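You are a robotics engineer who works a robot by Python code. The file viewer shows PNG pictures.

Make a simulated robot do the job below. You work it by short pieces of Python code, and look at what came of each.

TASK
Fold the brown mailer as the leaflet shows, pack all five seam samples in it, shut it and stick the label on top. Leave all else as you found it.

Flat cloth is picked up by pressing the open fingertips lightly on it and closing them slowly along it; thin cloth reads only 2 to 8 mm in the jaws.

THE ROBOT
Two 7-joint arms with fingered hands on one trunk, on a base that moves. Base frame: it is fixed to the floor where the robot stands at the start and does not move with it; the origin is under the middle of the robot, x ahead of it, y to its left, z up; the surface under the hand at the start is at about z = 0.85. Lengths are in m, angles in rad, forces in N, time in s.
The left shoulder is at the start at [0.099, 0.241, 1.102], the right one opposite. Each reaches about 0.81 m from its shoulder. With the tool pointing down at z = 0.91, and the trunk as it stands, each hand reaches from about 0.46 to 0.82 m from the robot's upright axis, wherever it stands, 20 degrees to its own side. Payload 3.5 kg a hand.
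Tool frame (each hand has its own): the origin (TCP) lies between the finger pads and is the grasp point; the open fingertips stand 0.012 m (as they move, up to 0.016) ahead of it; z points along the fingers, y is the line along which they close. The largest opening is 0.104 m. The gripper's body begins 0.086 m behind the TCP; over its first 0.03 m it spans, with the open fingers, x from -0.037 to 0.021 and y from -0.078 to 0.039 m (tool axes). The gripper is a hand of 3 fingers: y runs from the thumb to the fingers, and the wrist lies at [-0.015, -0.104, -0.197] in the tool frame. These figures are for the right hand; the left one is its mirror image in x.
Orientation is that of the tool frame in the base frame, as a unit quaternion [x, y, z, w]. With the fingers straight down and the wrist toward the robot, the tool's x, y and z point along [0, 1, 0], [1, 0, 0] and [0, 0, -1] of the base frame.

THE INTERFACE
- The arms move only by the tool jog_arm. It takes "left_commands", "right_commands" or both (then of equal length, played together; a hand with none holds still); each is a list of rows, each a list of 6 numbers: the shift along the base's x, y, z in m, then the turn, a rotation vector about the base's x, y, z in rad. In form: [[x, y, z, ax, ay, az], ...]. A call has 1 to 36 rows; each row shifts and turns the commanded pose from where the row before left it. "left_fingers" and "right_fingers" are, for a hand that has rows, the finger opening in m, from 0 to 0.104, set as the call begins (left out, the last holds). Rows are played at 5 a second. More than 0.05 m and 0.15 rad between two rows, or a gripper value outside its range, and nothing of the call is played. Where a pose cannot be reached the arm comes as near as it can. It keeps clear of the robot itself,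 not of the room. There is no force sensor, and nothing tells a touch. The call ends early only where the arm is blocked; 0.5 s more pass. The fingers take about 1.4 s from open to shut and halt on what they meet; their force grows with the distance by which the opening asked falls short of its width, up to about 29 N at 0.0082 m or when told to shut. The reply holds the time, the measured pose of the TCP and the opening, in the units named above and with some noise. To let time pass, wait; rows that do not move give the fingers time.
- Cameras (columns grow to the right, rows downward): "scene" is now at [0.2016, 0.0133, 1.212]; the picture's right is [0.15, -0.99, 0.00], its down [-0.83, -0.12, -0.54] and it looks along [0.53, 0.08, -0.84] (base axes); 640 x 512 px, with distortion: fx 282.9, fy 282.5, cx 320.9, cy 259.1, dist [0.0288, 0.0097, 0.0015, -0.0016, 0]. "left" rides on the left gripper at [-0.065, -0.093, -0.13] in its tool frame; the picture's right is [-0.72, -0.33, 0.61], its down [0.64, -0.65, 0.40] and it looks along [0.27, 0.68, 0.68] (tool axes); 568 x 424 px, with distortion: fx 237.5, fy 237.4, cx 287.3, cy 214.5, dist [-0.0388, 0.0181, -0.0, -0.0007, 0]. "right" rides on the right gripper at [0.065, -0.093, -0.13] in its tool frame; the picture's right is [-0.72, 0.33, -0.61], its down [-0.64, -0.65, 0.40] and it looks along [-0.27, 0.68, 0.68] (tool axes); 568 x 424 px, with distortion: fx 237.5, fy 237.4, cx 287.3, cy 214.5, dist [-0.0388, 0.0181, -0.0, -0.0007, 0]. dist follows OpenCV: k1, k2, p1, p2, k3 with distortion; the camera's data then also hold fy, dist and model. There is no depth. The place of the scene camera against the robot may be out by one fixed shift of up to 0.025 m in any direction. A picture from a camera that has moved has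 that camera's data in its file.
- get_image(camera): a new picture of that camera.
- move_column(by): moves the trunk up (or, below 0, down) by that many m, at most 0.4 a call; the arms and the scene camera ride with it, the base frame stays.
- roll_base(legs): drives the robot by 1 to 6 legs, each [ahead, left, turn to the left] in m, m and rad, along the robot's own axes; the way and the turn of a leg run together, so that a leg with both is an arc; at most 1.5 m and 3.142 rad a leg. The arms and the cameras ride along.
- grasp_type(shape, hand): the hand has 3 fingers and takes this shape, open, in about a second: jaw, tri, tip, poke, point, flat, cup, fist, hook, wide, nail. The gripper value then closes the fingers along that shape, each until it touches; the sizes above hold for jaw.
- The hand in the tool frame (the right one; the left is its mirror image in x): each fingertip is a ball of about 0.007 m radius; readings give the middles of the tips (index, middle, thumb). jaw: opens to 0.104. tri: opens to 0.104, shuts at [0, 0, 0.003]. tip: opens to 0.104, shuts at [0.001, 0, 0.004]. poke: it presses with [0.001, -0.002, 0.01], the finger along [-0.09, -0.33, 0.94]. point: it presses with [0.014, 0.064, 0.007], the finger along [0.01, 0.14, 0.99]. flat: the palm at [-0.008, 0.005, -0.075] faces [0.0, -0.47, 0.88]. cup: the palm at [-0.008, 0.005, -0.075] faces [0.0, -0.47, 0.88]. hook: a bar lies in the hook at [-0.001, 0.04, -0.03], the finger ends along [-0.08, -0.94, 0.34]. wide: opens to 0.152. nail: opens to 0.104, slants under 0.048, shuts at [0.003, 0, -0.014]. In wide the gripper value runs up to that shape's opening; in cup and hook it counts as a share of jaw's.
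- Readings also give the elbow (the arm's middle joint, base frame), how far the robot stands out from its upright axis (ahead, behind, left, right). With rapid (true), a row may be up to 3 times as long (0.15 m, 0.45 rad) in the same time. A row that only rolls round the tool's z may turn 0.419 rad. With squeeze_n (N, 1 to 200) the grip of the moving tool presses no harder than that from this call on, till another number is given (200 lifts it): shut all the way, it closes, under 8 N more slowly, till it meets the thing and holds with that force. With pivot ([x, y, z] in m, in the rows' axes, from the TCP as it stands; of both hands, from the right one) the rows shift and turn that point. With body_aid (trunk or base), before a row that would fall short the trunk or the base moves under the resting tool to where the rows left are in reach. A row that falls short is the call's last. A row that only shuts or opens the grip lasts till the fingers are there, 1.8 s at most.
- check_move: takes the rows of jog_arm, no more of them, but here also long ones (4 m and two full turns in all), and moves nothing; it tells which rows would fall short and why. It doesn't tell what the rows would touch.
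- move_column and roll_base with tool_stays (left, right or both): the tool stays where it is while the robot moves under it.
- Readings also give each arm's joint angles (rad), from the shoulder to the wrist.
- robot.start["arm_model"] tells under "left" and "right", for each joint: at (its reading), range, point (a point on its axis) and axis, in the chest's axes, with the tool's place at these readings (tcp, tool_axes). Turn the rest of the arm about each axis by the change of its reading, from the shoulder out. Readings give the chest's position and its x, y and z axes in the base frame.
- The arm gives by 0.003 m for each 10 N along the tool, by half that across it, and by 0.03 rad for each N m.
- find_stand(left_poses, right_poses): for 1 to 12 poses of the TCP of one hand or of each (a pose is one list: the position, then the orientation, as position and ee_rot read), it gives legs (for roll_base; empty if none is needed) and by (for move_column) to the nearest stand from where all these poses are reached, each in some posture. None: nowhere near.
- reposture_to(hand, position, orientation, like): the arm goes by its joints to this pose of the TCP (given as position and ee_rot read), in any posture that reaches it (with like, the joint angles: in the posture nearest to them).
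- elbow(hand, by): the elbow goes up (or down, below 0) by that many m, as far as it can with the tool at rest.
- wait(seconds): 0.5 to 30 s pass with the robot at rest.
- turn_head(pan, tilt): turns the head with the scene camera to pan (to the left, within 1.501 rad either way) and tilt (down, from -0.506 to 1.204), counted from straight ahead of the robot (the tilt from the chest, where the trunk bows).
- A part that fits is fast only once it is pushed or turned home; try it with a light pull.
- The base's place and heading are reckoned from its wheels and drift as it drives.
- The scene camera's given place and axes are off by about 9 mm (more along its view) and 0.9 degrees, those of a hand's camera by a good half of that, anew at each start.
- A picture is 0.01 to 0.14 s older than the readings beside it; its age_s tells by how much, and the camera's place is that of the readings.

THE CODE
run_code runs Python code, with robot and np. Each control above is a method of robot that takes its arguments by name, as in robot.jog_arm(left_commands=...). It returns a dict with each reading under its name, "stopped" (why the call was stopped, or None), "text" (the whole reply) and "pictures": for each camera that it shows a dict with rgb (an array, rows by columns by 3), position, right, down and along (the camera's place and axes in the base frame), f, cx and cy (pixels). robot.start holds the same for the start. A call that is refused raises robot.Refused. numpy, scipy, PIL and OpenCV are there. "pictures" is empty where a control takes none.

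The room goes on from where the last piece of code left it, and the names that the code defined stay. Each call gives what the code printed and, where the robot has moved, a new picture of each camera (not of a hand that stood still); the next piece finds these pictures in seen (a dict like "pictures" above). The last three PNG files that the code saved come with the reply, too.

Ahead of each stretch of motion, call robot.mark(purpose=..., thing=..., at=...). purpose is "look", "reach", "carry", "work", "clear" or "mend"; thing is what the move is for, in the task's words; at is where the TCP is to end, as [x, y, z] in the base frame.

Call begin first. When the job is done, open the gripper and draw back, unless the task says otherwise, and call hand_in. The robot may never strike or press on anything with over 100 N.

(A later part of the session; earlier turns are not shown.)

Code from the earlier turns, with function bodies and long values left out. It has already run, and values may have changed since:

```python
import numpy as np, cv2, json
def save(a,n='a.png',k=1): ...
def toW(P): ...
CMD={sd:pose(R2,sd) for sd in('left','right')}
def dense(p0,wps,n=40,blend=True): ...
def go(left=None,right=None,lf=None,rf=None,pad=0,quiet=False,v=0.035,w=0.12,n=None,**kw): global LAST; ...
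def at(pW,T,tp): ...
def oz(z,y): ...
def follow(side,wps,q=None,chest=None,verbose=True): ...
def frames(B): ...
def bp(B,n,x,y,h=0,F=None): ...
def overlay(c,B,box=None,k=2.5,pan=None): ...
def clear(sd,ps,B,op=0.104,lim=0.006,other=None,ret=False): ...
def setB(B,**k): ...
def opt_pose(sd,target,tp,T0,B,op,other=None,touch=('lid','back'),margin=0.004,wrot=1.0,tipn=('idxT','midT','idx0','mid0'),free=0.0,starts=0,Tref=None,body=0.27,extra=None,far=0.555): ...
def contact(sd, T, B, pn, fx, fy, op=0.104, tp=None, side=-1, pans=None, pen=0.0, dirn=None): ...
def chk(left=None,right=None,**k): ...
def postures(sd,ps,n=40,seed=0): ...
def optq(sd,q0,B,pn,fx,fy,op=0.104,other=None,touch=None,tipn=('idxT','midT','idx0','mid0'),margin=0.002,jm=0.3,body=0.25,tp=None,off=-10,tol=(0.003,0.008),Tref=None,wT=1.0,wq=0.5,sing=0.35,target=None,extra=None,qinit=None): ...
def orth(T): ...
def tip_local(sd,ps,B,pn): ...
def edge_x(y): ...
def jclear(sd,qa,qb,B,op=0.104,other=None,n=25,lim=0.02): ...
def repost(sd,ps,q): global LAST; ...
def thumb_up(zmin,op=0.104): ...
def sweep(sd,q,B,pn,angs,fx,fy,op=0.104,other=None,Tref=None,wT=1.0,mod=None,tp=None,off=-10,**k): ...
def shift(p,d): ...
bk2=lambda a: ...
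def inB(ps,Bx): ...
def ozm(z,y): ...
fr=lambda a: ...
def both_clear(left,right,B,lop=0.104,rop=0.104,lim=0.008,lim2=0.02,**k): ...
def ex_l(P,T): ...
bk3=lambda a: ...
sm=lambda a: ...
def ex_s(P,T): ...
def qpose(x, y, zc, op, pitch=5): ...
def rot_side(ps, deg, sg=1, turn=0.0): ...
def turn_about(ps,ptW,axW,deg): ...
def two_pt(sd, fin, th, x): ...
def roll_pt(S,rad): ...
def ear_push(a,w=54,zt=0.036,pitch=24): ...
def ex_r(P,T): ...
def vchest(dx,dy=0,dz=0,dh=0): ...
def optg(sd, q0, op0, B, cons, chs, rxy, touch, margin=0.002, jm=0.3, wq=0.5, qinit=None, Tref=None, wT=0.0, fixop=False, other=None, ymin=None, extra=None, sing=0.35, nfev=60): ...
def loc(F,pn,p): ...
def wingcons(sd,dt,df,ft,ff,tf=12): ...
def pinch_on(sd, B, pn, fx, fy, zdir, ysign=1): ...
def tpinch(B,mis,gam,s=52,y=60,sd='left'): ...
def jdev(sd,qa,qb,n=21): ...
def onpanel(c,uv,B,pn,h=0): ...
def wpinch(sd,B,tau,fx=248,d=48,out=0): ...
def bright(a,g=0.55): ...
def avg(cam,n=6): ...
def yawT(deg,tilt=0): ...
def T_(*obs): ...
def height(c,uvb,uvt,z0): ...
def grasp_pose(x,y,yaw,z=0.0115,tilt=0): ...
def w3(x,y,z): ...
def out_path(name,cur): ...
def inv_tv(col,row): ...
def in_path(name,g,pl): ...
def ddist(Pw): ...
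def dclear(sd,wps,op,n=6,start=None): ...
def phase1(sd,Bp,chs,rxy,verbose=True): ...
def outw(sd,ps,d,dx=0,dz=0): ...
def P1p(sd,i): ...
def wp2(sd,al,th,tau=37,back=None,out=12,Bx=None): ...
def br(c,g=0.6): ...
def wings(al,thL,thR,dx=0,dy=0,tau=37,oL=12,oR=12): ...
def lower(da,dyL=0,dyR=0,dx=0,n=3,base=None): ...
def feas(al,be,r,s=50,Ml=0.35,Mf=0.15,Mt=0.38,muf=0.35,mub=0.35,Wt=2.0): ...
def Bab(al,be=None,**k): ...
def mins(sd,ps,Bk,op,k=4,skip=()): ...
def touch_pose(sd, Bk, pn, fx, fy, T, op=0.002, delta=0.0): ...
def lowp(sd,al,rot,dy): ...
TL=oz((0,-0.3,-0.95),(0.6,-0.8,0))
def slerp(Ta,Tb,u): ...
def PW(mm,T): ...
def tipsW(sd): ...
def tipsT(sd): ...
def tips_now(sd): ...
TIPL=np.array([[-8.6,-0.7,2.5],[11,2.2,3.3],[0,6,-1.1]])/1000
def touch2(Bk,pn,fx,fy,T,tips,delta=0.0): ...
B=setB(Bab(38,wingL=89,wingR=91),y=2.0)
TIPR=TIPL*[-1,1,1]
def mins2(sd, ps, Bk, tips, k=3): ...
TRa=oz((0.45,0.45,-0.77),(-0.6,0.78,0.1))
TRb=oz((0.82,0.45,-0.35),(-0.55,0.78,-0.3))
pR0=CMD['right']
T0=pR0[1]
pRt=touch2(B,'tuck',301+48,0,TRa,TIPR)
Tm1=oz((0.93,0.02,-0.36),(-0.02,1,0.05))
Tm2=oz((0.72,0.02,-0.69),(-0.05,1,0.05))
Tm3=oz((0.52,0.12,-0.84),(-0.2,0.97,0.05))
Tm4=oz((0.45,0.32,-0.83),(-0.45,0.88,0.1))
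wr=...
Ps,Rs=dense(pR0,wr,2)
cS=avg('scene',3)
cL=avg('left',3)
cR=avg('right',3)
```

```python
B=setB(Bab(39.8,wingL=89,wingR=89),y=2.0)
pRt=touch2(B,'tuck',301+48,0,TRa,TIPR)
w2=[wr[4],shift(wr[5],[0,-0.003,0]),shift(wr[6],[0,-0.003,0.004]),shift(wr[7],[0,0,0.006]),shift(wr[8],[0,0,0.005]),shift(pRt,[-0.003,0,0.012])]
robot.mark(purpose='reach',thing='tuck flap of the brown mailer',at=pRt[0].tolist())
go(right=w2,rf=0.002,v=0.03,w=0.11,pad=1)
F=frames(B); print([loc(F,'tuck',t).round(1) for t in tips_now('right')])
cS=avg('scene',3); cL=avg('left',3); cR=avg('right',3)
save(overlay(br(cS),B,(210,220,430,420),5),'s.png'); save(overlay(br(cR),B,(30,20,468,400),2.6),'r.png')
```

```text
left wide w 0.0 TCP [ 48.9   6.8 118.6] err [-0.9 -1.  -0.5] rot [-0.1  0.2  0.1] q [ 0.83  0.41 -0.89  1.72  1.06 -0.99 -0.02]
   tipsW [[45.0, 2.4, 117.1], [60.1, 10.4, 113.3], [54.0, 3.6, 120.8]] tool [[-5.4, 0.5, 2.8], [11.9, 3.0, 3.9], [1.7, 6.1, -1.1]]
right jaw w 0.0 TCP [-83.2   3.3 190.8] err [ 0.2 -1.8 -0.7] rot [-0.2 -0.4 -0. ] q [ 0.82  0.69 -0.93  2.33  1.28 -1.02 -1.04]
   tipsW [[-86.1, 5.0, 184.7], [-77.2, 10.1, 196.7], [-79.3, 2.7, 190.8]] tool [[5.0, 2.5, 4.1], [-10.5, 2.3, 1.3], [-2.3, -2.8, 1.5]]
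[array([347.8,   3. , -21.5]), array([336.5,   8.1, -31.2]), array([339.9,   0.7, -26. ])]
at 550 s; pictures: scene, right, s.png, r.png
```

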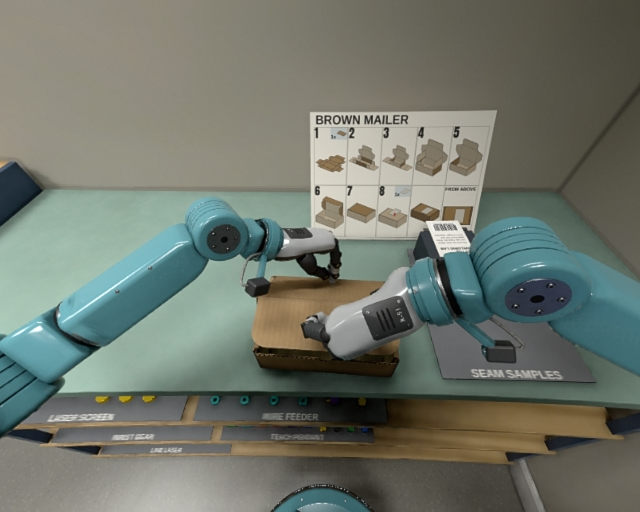

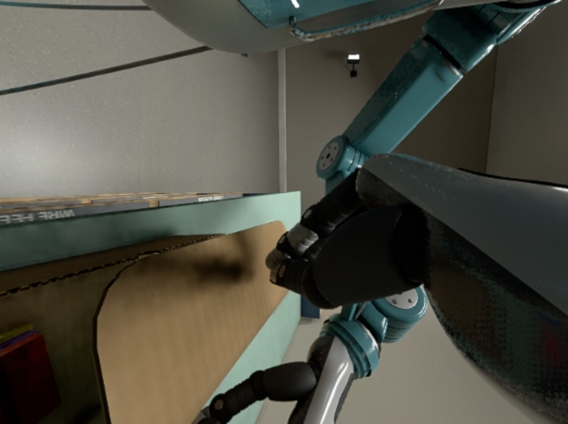

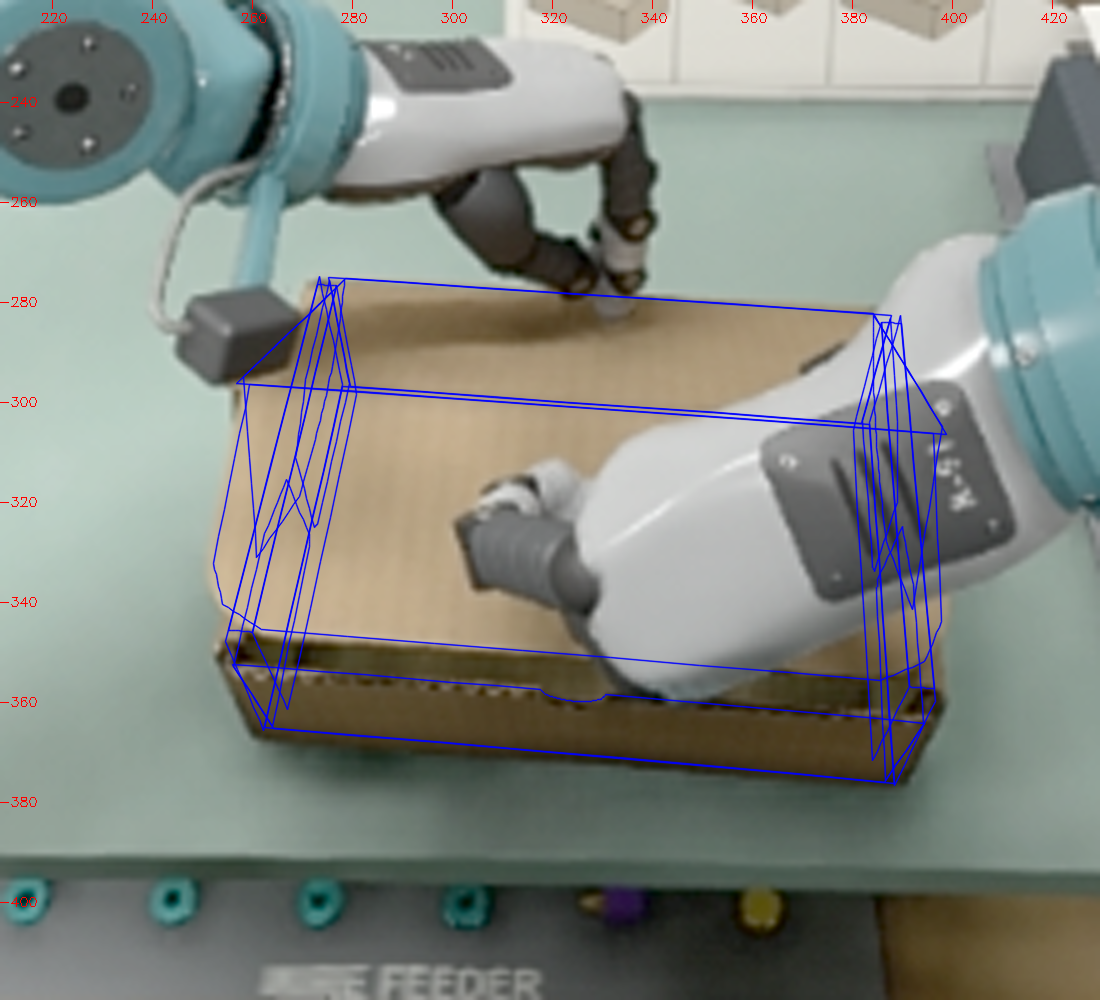

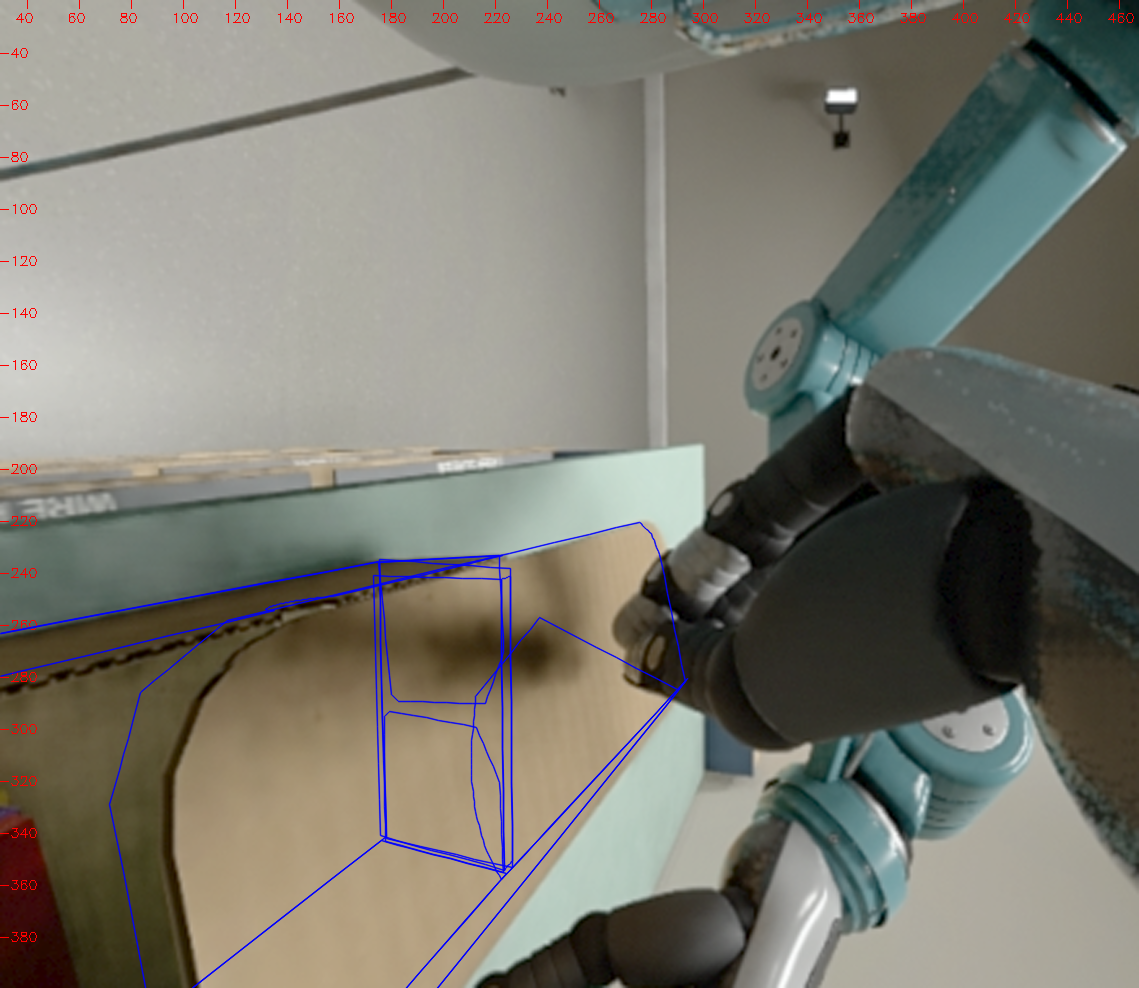

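```python
TIPR=np.array([[5,2.5,4.1],[-10.5,2.3,1.3],[-2.3,-2.8,1.5]])/1000
def push(al,be,dR,dL=0.0008,s=48,dx=0,T=None):
    T=slerp(TRa,TRb,np.clip((be-52)/51,0,1)) if T is None else T
    return touch2(Bab(al-0.8,be,x=B['x']+dx),'lid',205,0,TL,TIPL,dL),touch2(Bab(al,be,x=B['x']+dx),'tuck',301+s,0,T,TIPR,dR)
seq=[(39.8,52,0),(39.3,65,0.001),(38.3,78,0.0015),(36.8,90,0.002),(34.5,103,0.002)]
wpl,wpr=zip(*[push(*a) for a in seq]); wpl=list(wpl); wpr=list(wpr)
follow('right',wpr)
for a,p,l in zip(seq,wpr,wpl): print(a,mins2('right',p,Bab(a[0],a[1]),TIPR,4),(toW(p[0])*1000).round(),(toW(l[0])*1000).round())
chk(left=wpl,right=wpr)
robot.mark(purpose='work',thing='tuck flap of the brown mailer: fold it under',at=wpr[-1][0].tolist())
go(left=wpl,right=wpr,v=0.008,w=0.06,pad=1)
cS=avg('scene',3); cL=avg('left',3); cR=avg('right',3)
B1=Bab(34.5,103)
save(overlay(br(cS),B1,(210,220,430,420),5),'s.png'); save(overlay(br(cL),B1,(130,20,568,400),2.6),'l.png'); save(overlay(br(cR),B1,(0,100,438,424),2.6),'r.png')
```

```text
[ 0.79  0.71 -0.94  2.31  1.28 -0.99 -1.09] 0.0 elbow [-0.17 -0.42  0.24] wrist [-0.1  -0.16  0.33]
[ 0.73  0.73 -0.98  2.37  1.08 -0.94 -1.13] 0.0001 elbow [-0.19 -0.42  0.23] wrist [-0.12 -0.16  0.31]
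[ 0.65  0.74 -1.02  2.4   0.87 -0.89 -1.19] 0.0001 elbow [-0.2  -0.43  0.22] wrist [-0.14 -0.16  0.29]
[ 0.57  0.75 -1.05  2.41  0.67 -0.83 -1.25] 0.0001 elbow [-0.22 -0.43  0.21] wrist [-0.16 -0.16  0.27]
[ 0.48  0.75 -1.08  2.38  0.46 -0.73 -1.33] 0.0001 elbow [-0.24 -0.43  0.2 ] wrist [-0.17 -0.16  0.24]
(39.8, 52, 0) [(-0.2, 'tuck', 'idxT'), (34.1, 'lid', 'midT'), (82.7, 'wingR', 'th2'), (87.2, 'front', 'idxT')] [-82.   0. 178.] [ 50.   7. 119.]
(39.3, 65, 0.001) [(-1.2, 'tuck', 'idxT'), (32.7, 'lid', 'midT'), (74.0, 'front', 'idxT'), (80.4, 'wingR', 'th2')] [-81.   0. 166.] [ 49.   7. 119.]
(38.3, 78, 0.0015) [(-1.7, 'tuck', 'idxT'), (31.6, 'lid', 'midT'), (61.0, 'front', 'idxT'), (77.8, 'wingR', 'th2')] [-79.   0. 153.] [ 49.   7. 118.]
(36.8, 90, 0.002) [(-2.2, 'tuck', 'idxT'), (30.4, 'lid', 'midT'), (49.4, 'front', 'idxT'), (74.2, 'wingR', 'th2')] [-75.   0. 140.] [ 48.   7. 117.]
(34.5, 103, 0.002) [(-2.2, 'tuck', 'idxT'), (29.4, 'lid', 'midT'), (36.9, 'front', 'idx1'), (69.6, 'wingR', 'th2')] [-69.   0. 127.] [ 46.   7. 116.]
every row is in reach
left wide w 0.0 TCP [ 46.1   5.4 115.2] err [-0.3 -1.9 -0.4] rot [-0.1  0.2  0.1] q [ 0.82  0.41 -0.9   1.73  1.05 -0.98 -0.02]
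   tipsW [[42.1, 1.0, 113.7], [57.2, 9.0, 109.9], [51.2, 2.1, 117.4]] tool [[-5.4, 0.5, 2.8], [11.9, 3.0, 3.9], [1.7, 6.1, -1.1]]
right jaw w 0.0 TCP [-69.7  -1.7 127.9] err [-0.5 -2.1  0.4] rot [-0.1 -0.2  0.2] q [ 0.48  0.76 -1.09  2.39  0.46 -0.73 -1.33]
   tipsW [[-67.7, -4.4, 123.6], [-67.5, 8.7, 133.7], [-70.0, 0.1, 130.8]] tool [[4.7, -1.9, 1.9], [-10.0, 5.1, 4.5], [-3.3, 0.7, -0.4]]
at 553 s; pictures: scene, right, left, s.png, l.png, r.png
```

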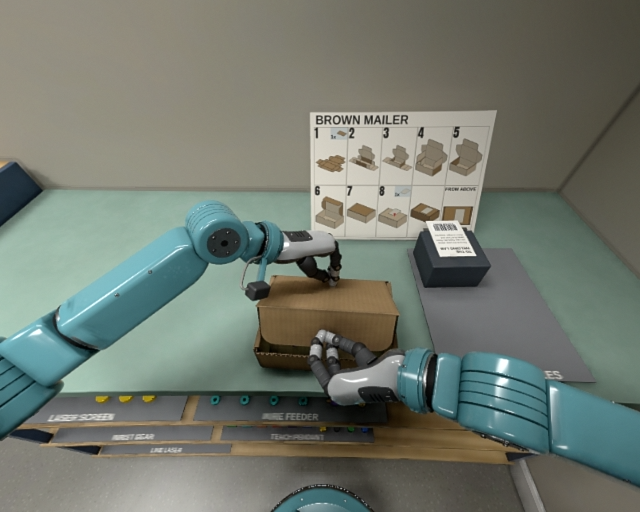

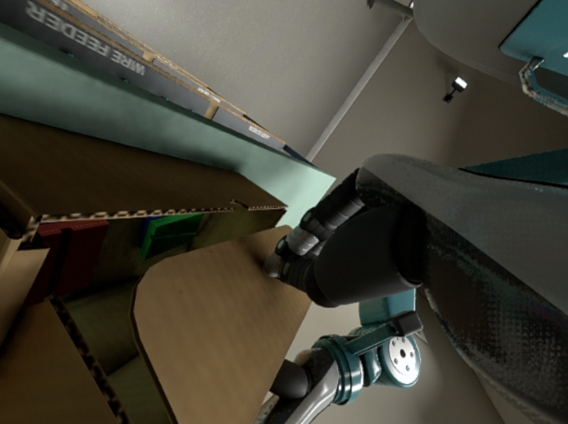

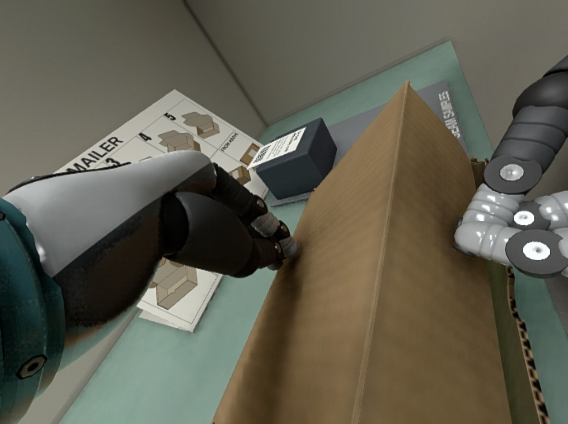

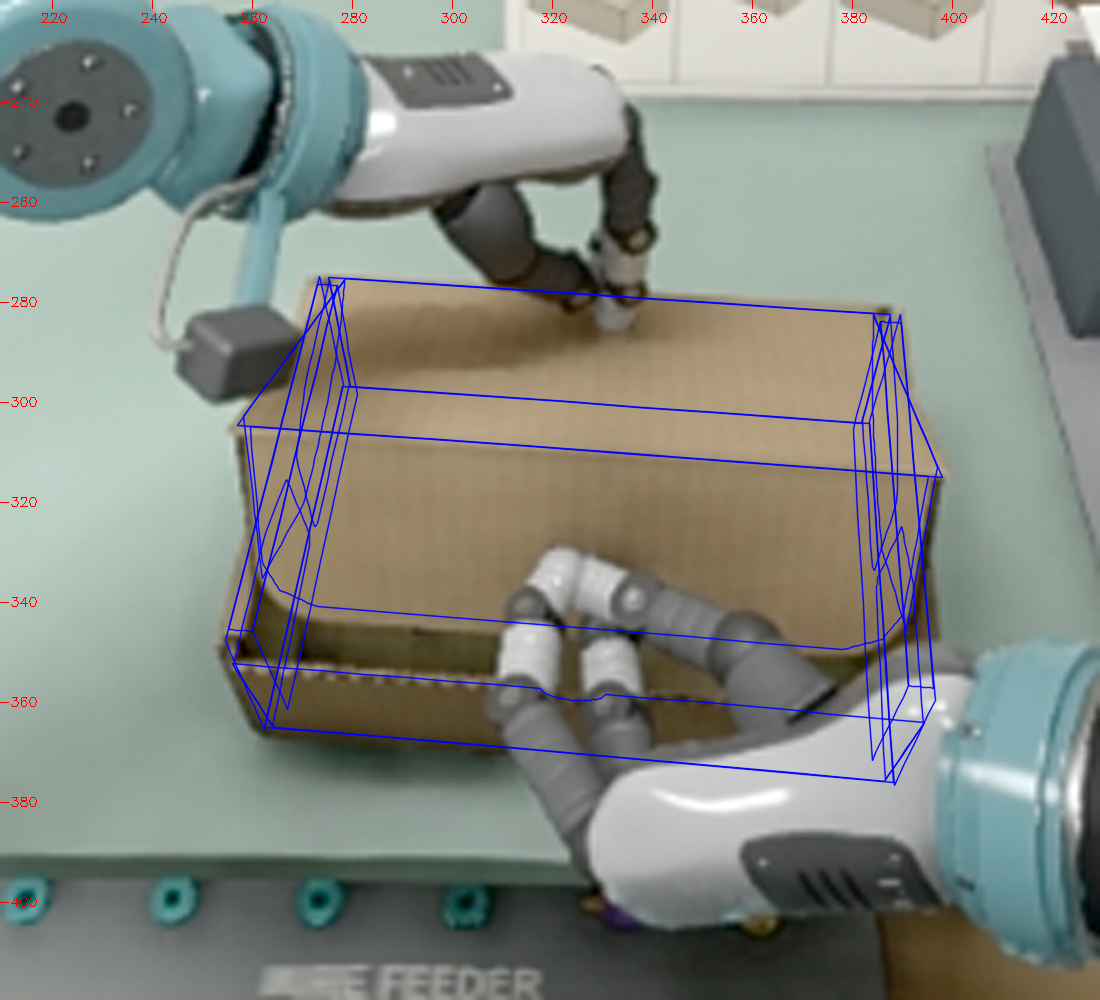

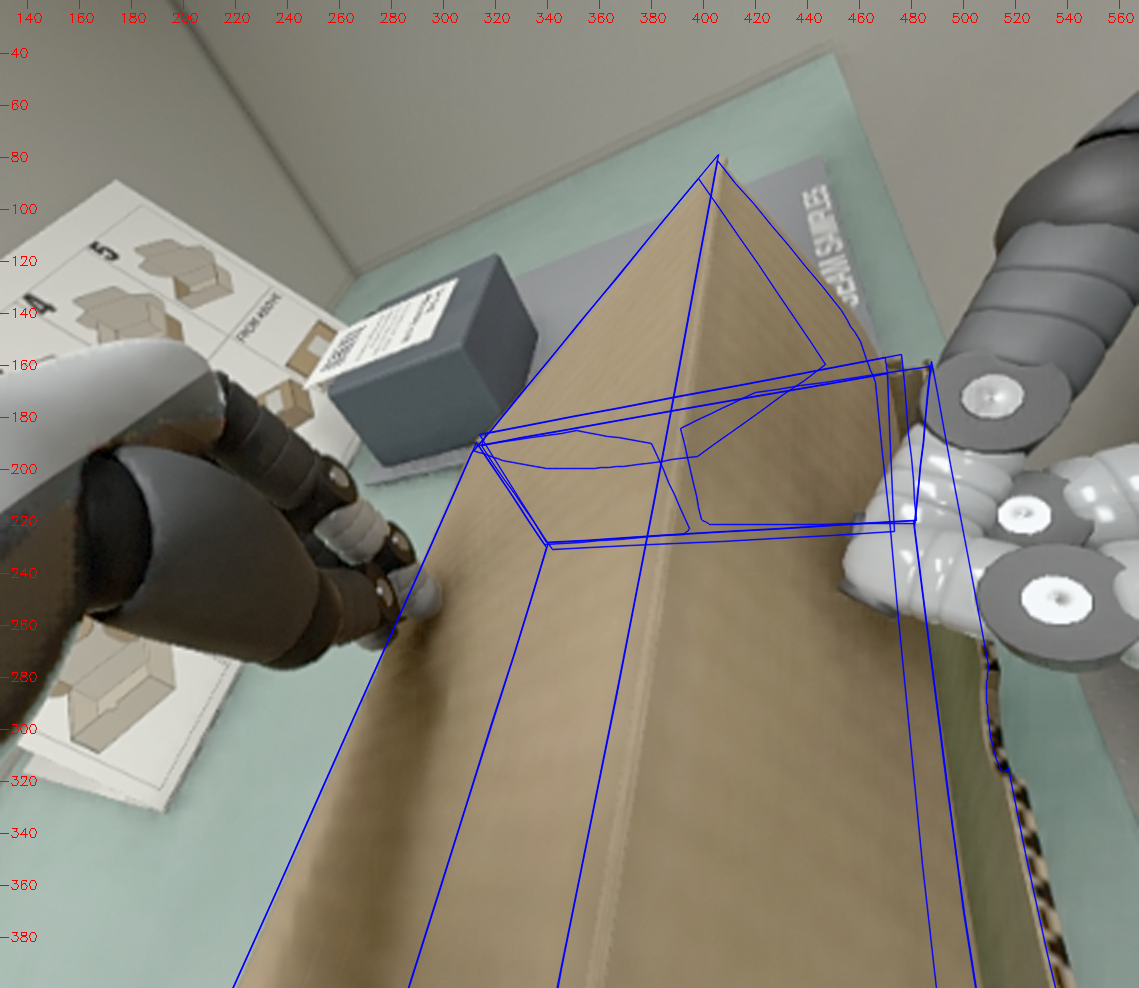

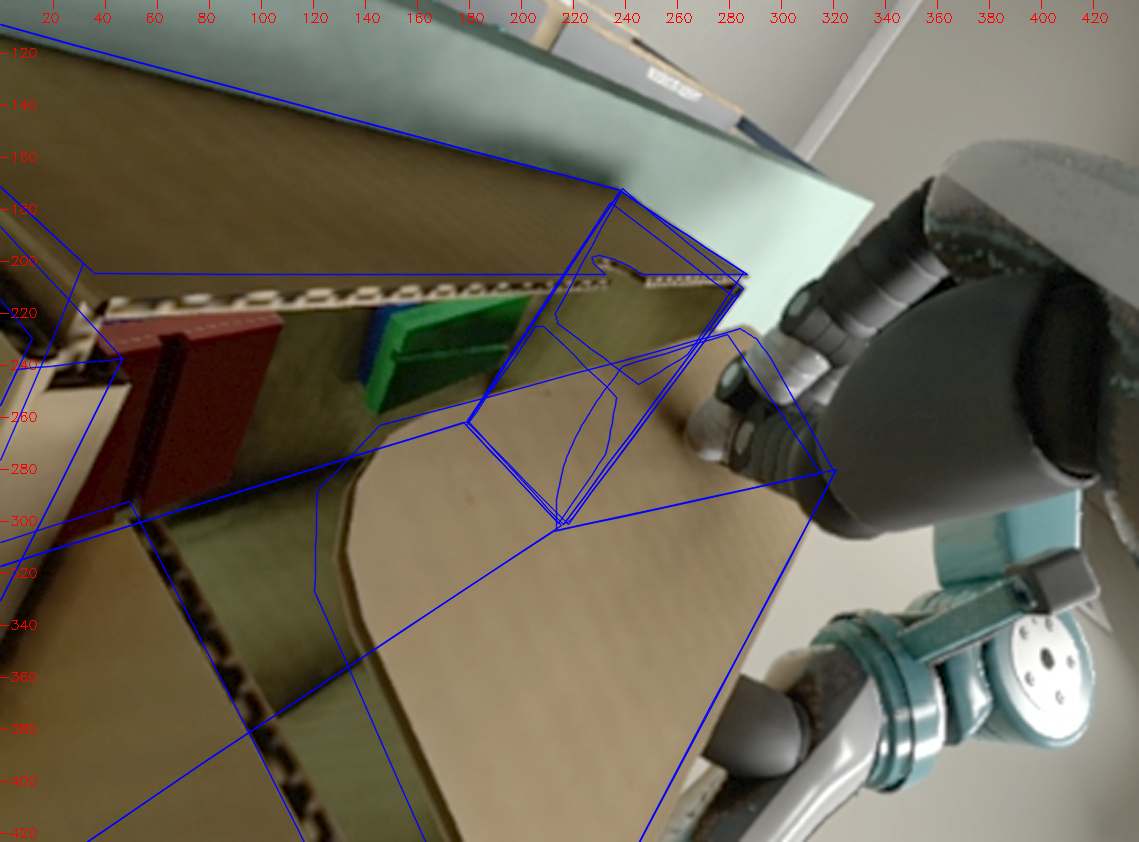

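```python
seq=[(31,104,0.003),(27.5,105,0.003),(23,103,0.003)]
wpl,wpr=zip(*[push(*a) for a in seq]); wpl=list(wpl); wpr=list(wpr)
TR2=tipsT('right')
for a,p,l in zip(seq,wpr,wpl): print(a,mins2('right',p,Bab(a[0],a[1]),TR2,4),(toW(p[0])*1000).round(),(toW(l[0])*1000).round(),(bp(Bab(a[0],a[1]),'tuck',372,0)*1000).round())
robot.mark(purpose='work',thing='tuck flap of the brown mailer: guide it inside the front wall',at=wpr[-1][0].tolist())
go(left=wpl,right=wpr,v=0.006,w=0.06,pad=1)
cS=avg('scene',3); cL=avg('left',3); cR=avg('right',3)
B1=Bab(23,103)
save(overlay(br(cS),B1,(210,220,430,420),5),'s.png'); save(overlay(br(cL),B1,(130,20,568,400),2.6),'l.png'); save(overlay(br(cR),B1,(0,100,438,424),2.6),'r.png')
```

```text
(31, 104, 0.003) [(-3.2, 'tuck', 'idxT'), (28.7, 'front', 'idx1'), (29.9, 'lid', 'midT'), (68.9, 'wingR', 'th2')] [-70.   0. 118.] [ 44.   7. 113.] [-70.   2.  88.]
(27.5, 105, 0.003) [(-3.3, 'tuck', 'idxT'), (19.7, 'front', 'idx1'), (29.1, 'lid', 'th1'), (67.4, 'wingR', 'th2')] [-71.   0. 109.] [ 42.   7. 111.] [-69.   2.  78.]
(23, 103, 0.003) [(-3.2, 'tuck', 'idxT'), (3.4, 'front', 'idx0'), (35.4, 'lid', 'th1'), (65.6, 'earFR', 'cam')] [-75.   2.  88.] [ 40.   7. 107.] [-71.   2.  67.]
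left wide w 0.0 TCP [ 39.2   5.1 109. ] err [-0.8 -2.2  1.8] rot [-0.3  0.  -0. ] q [ 0.8   0.42 -0.9   1.74  1.03 -0.97 -0.01]
   tipsW [[33.8, 1.0, 107.5], [49.6, 7.8, 103.7], [43.7, 0.5, 110.9]] tool [[-6.4, -0.6, 2.7], [10.7, 3.2, 4.2], [0.5, 6.7, -0.4]]
right jaw w 0.0 TCP [-76.    0.8  88.2] err [-0.6 -1.7 -0.2] rot [-0.1 -0.  -0. ] q [ 0.41  0.74 -1.12  2.29  0.39 -0.62 -1.36]
   tipsW [[-74.1, -1.8, 83.9], [-73.8, 11.2, 94.0], [-76.3, 2.7, 91.1]] tool [[4.7, -1.9, 1.9], [-10.0, 5.1, 4.5], [-3.3, 0.7, -0.4]]
at 556 s; pictures: scene, right, left, s.png, l.png, r.png
```

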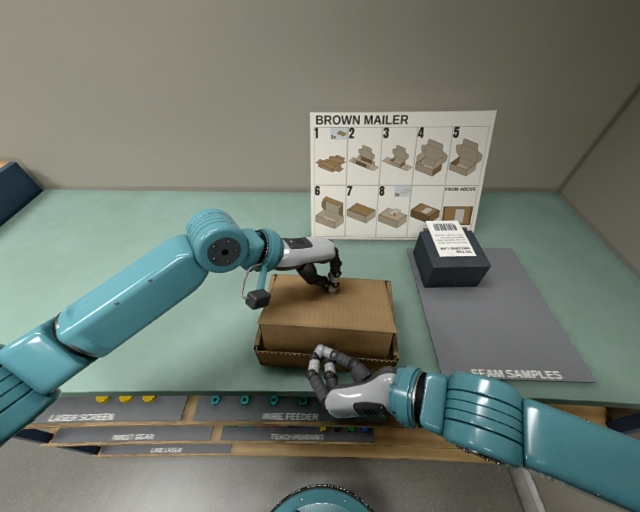

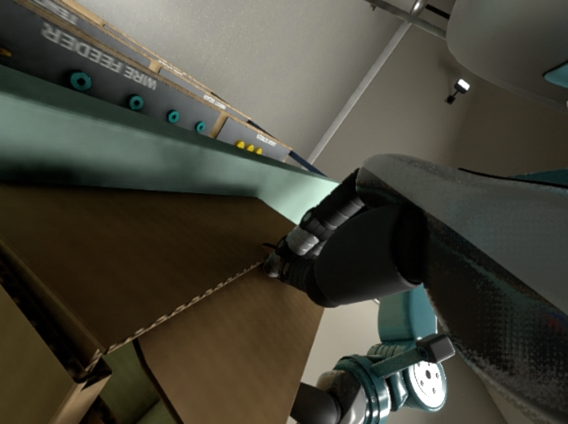

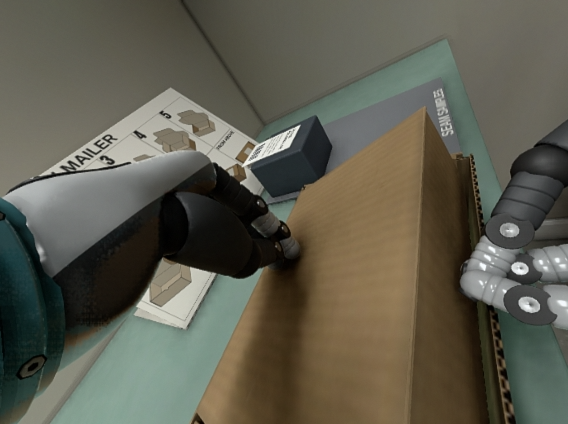

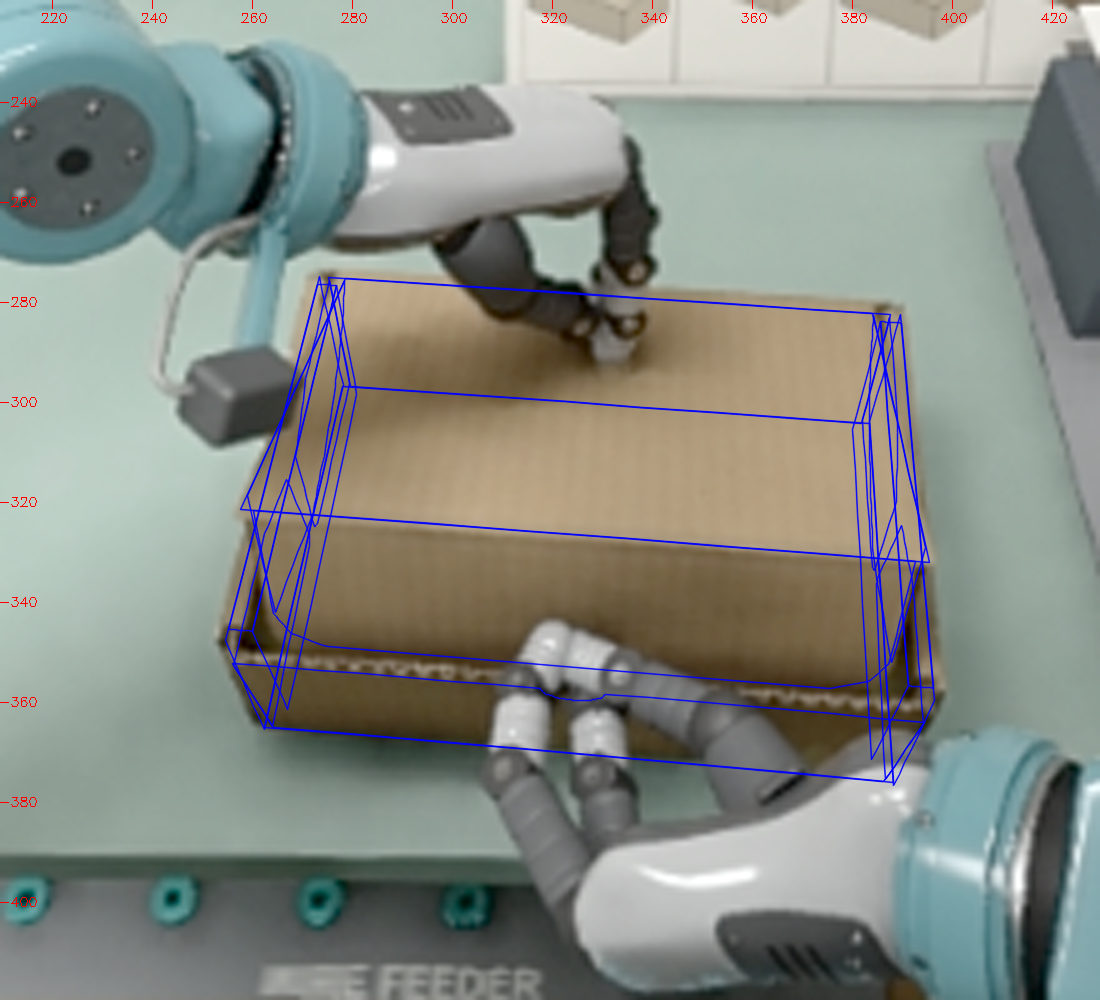

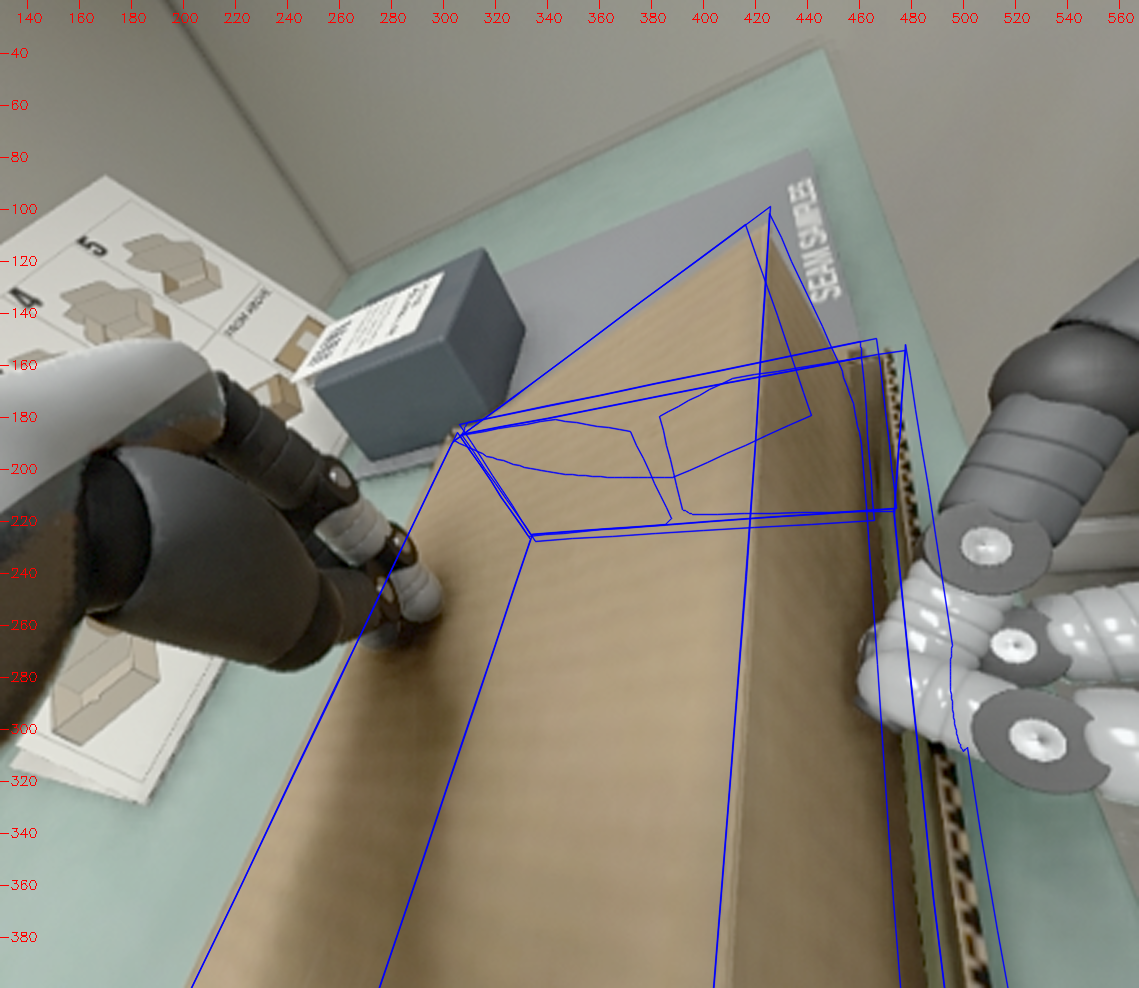

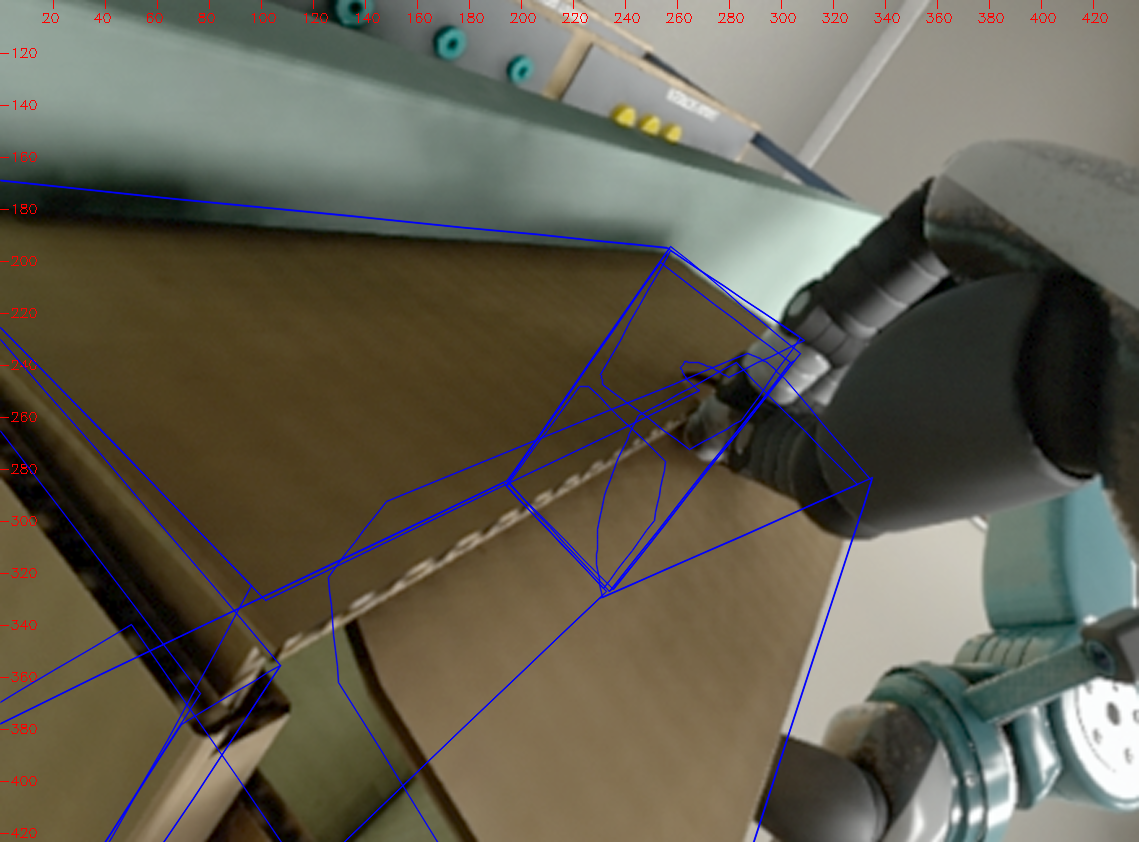

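```python
B=setB(Bab(21.5,100),x=2.0,y=2.0)
TLt=np.array([[-5.6,0.3,2.8],[11.5,3.0,4.0],[1.5,6.1,-1.0]])/1000
def lp(al,dL=0.0008): 
    R_,t_=frames(Bab(al))['lid']; n=R_[:,2]; return at(bp(Bab(al),'lid',203,0)-n*(0.0088-dL),TL,TLt[0])
print([(toW(lp(a)[0])*1000).round(1) for a in (21,15,9,0)],(toW(CMD['left'][0])*1000).round(1))
Bk=Bab(14,95); pF=touch2(Bk,'lid',153+125,-15,TRa,TR2)
wpr=[shift(CMD['right'],[-0.005,0,0.007]),PW([-88,-2,110],slerp(TRb,TRa,0.25)),PW([-80,-6,132],slerp(TRb,TRa,0.6)),PW([-58,-12,140],slerp(TRb,TRa,0.9)),shift(pF,[0,0,0.010])]
wpl=[lp(17),lp(13),lp(10),lp(10),lp(10)]
follow('right',wpr)
for p,l,al in zip(wpr,wpl,(19,16,14,14,14)): print((toW(p[0])*1000).round(),mins2('right',p,Bab(al,96),TR2,2),[k for k in clear('right',p,Bk,0.002,0.05,other=(l,0.002)) if k[0]=='other'],mins2('left',l,Bab(al,96),TLt,2))
chk(left=wpl,right=wpr)
```

```text
[array([ 40.4,   6.4, 106.1]), array([ 37.9,   6.4, 101.4]), array([36. ,  6.4, 96.5]), array([34.2,  6.4, 88.7])] [ 40.    7.3 107.2]
[ 0.4   0.74 -1.12  2.32  0.38 -0.65 -1.35] 0.0 elbow [-0.26 -0.43  0.19] wrist [-0.18 -0.16  0.21]
[ 0.49  0.76 -1.1   2.37  0.58 -0.74 -1.27] 0.0001 elbow [-0.24 -0.43  0.2 ] wrist [-0.17 -0.17  0.24]
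[ 0.65  0.78 -1.05  2.35  0.94 -0.82 -1.21] 0.0002 elbow [-0.21 -0.43  0.22] wrist [-0.13 -0.17  0.27]
[ 0.77  0.77 -1.02  2.21  1.29 -0.85 -1.27] 0.0 elbow [-0.19 -0.43  0.24] wrist [-0.08 -0.18  0.29]
[ 0.8   0.73 -1.01  2.09  1.42 -0.87 -1.35] 0.0001 elbow [-0.18 -0.42  0.24] wrist [-0.05 -0.18  0.28]
[-80.   2.  95.] [(0.9, 'tuck', 'idxT'), (8.3, 'front', 'idxT')] [] [(-2.7, 'lid', 'idxT'), (28.6, 'back', 'midT')]
[-88.  -2. 110.] [(12.4, 'tuck', 'midT'), (16.0, 'lid', 'midT')] [] [(-3.6, 'lid', 'idxT'), (28.3, 'back', 'midT')]
[-80.  -6. 132.] [(11.6, 'tuck', 'idxT'), (12.6, 'lid', 'idxT')] [] [(-4.5, 'lid', 'idxT'), (28.2, 'back', 'midT')]
[-58. -12. 140.] [(11.9, 'lid', 'idxT'), (13.9, 'tuck', 'idxT')] [('other', 'mid2', 47.7)] [(-4.5, 'lid', 'idxT'), (28.2, 'back', 'midT')]
[-38. -10. 133.] [(9.5, 'lid', 'idxT'), (18.5, 'tuck', 'idx0')] [('other', 'midT', 37.4)] [(-4.5, 'lid', 'idxT'), (28.2, 'back', 'midT')]
every row is in reach
at 556 s; pictures: scene
```

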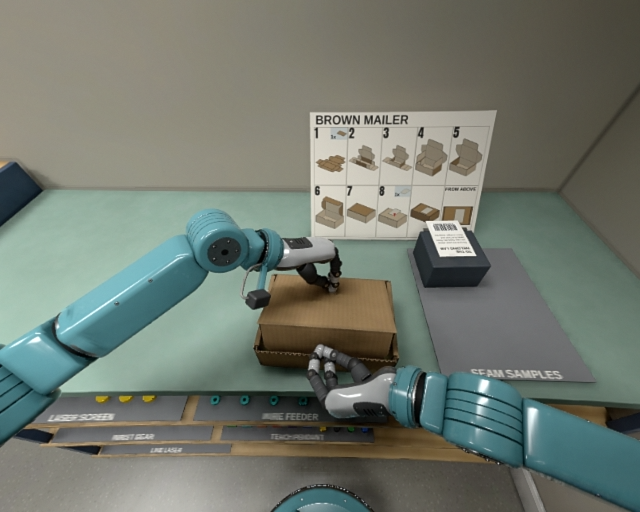

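```python
wpr=wpr[:2]+[shift(wpr[2],[-0.003,0,0.005]),shift(wpr[3],[0,0,0.007]),shift(wpr[4],[0,0,0.005])]
robot.mark(purpose='work',thing='brown mailer lid: press it shut',at=pF[0].tolist())
go(left=wpl,right=wpr,v=0.009,w=0.07)
cS=avg('scene',3); cL=avg('left',3); cR=avg('right',3)
B1=Bab(14,97)
save(overlay(br(cS),B1,(210,220,430,420),5),'s.png'); save(overlay(br(cL),B1,(130,20,568,400),2.6),'l.png'); save(overlay(br(cR),B1,(0,100,438,424),2.6),'r.png')
```

```text
left wide w 0.0 TCP [ 36.8   3.3 101.5] err [ 0.5 -3.   4.2] rot [-0.6  0.  -0. ] q [ 0.78  0.42 -0.9   1.75  1.02 -0.95 -0.02]
   tipsW [[30.9, 0.7, 101.1], [48.1, 8.4, 95.5], [43.6, -2.0, 105.5]] tool [[-6.1, -1.7, 1.2], [13.0, 1.8, 4.1], [1.5, 9.2, -2.2]]
right jaw w 0.0 TCP [-38.  -10.4 137.3] err [ 0.2  0.  -0.3] rot [ 0.1 -0.3  0.3] q [ 0.82  0.74 -1.02  2.1   1.43 -0.87 -1.35]
   tipsW [[-40.6, -14.4, 130.9], [-32.4, 0.2, 141.8], [-36.5, -8.6, 139.8]] tool [[7.5, -2.2, 1.9], [-11.0, 5.3, 3.9], [-3.3, 0.7, -0.4]]
at 560 s; pictures: scene, right, left, s.png, l.png, r.png
```

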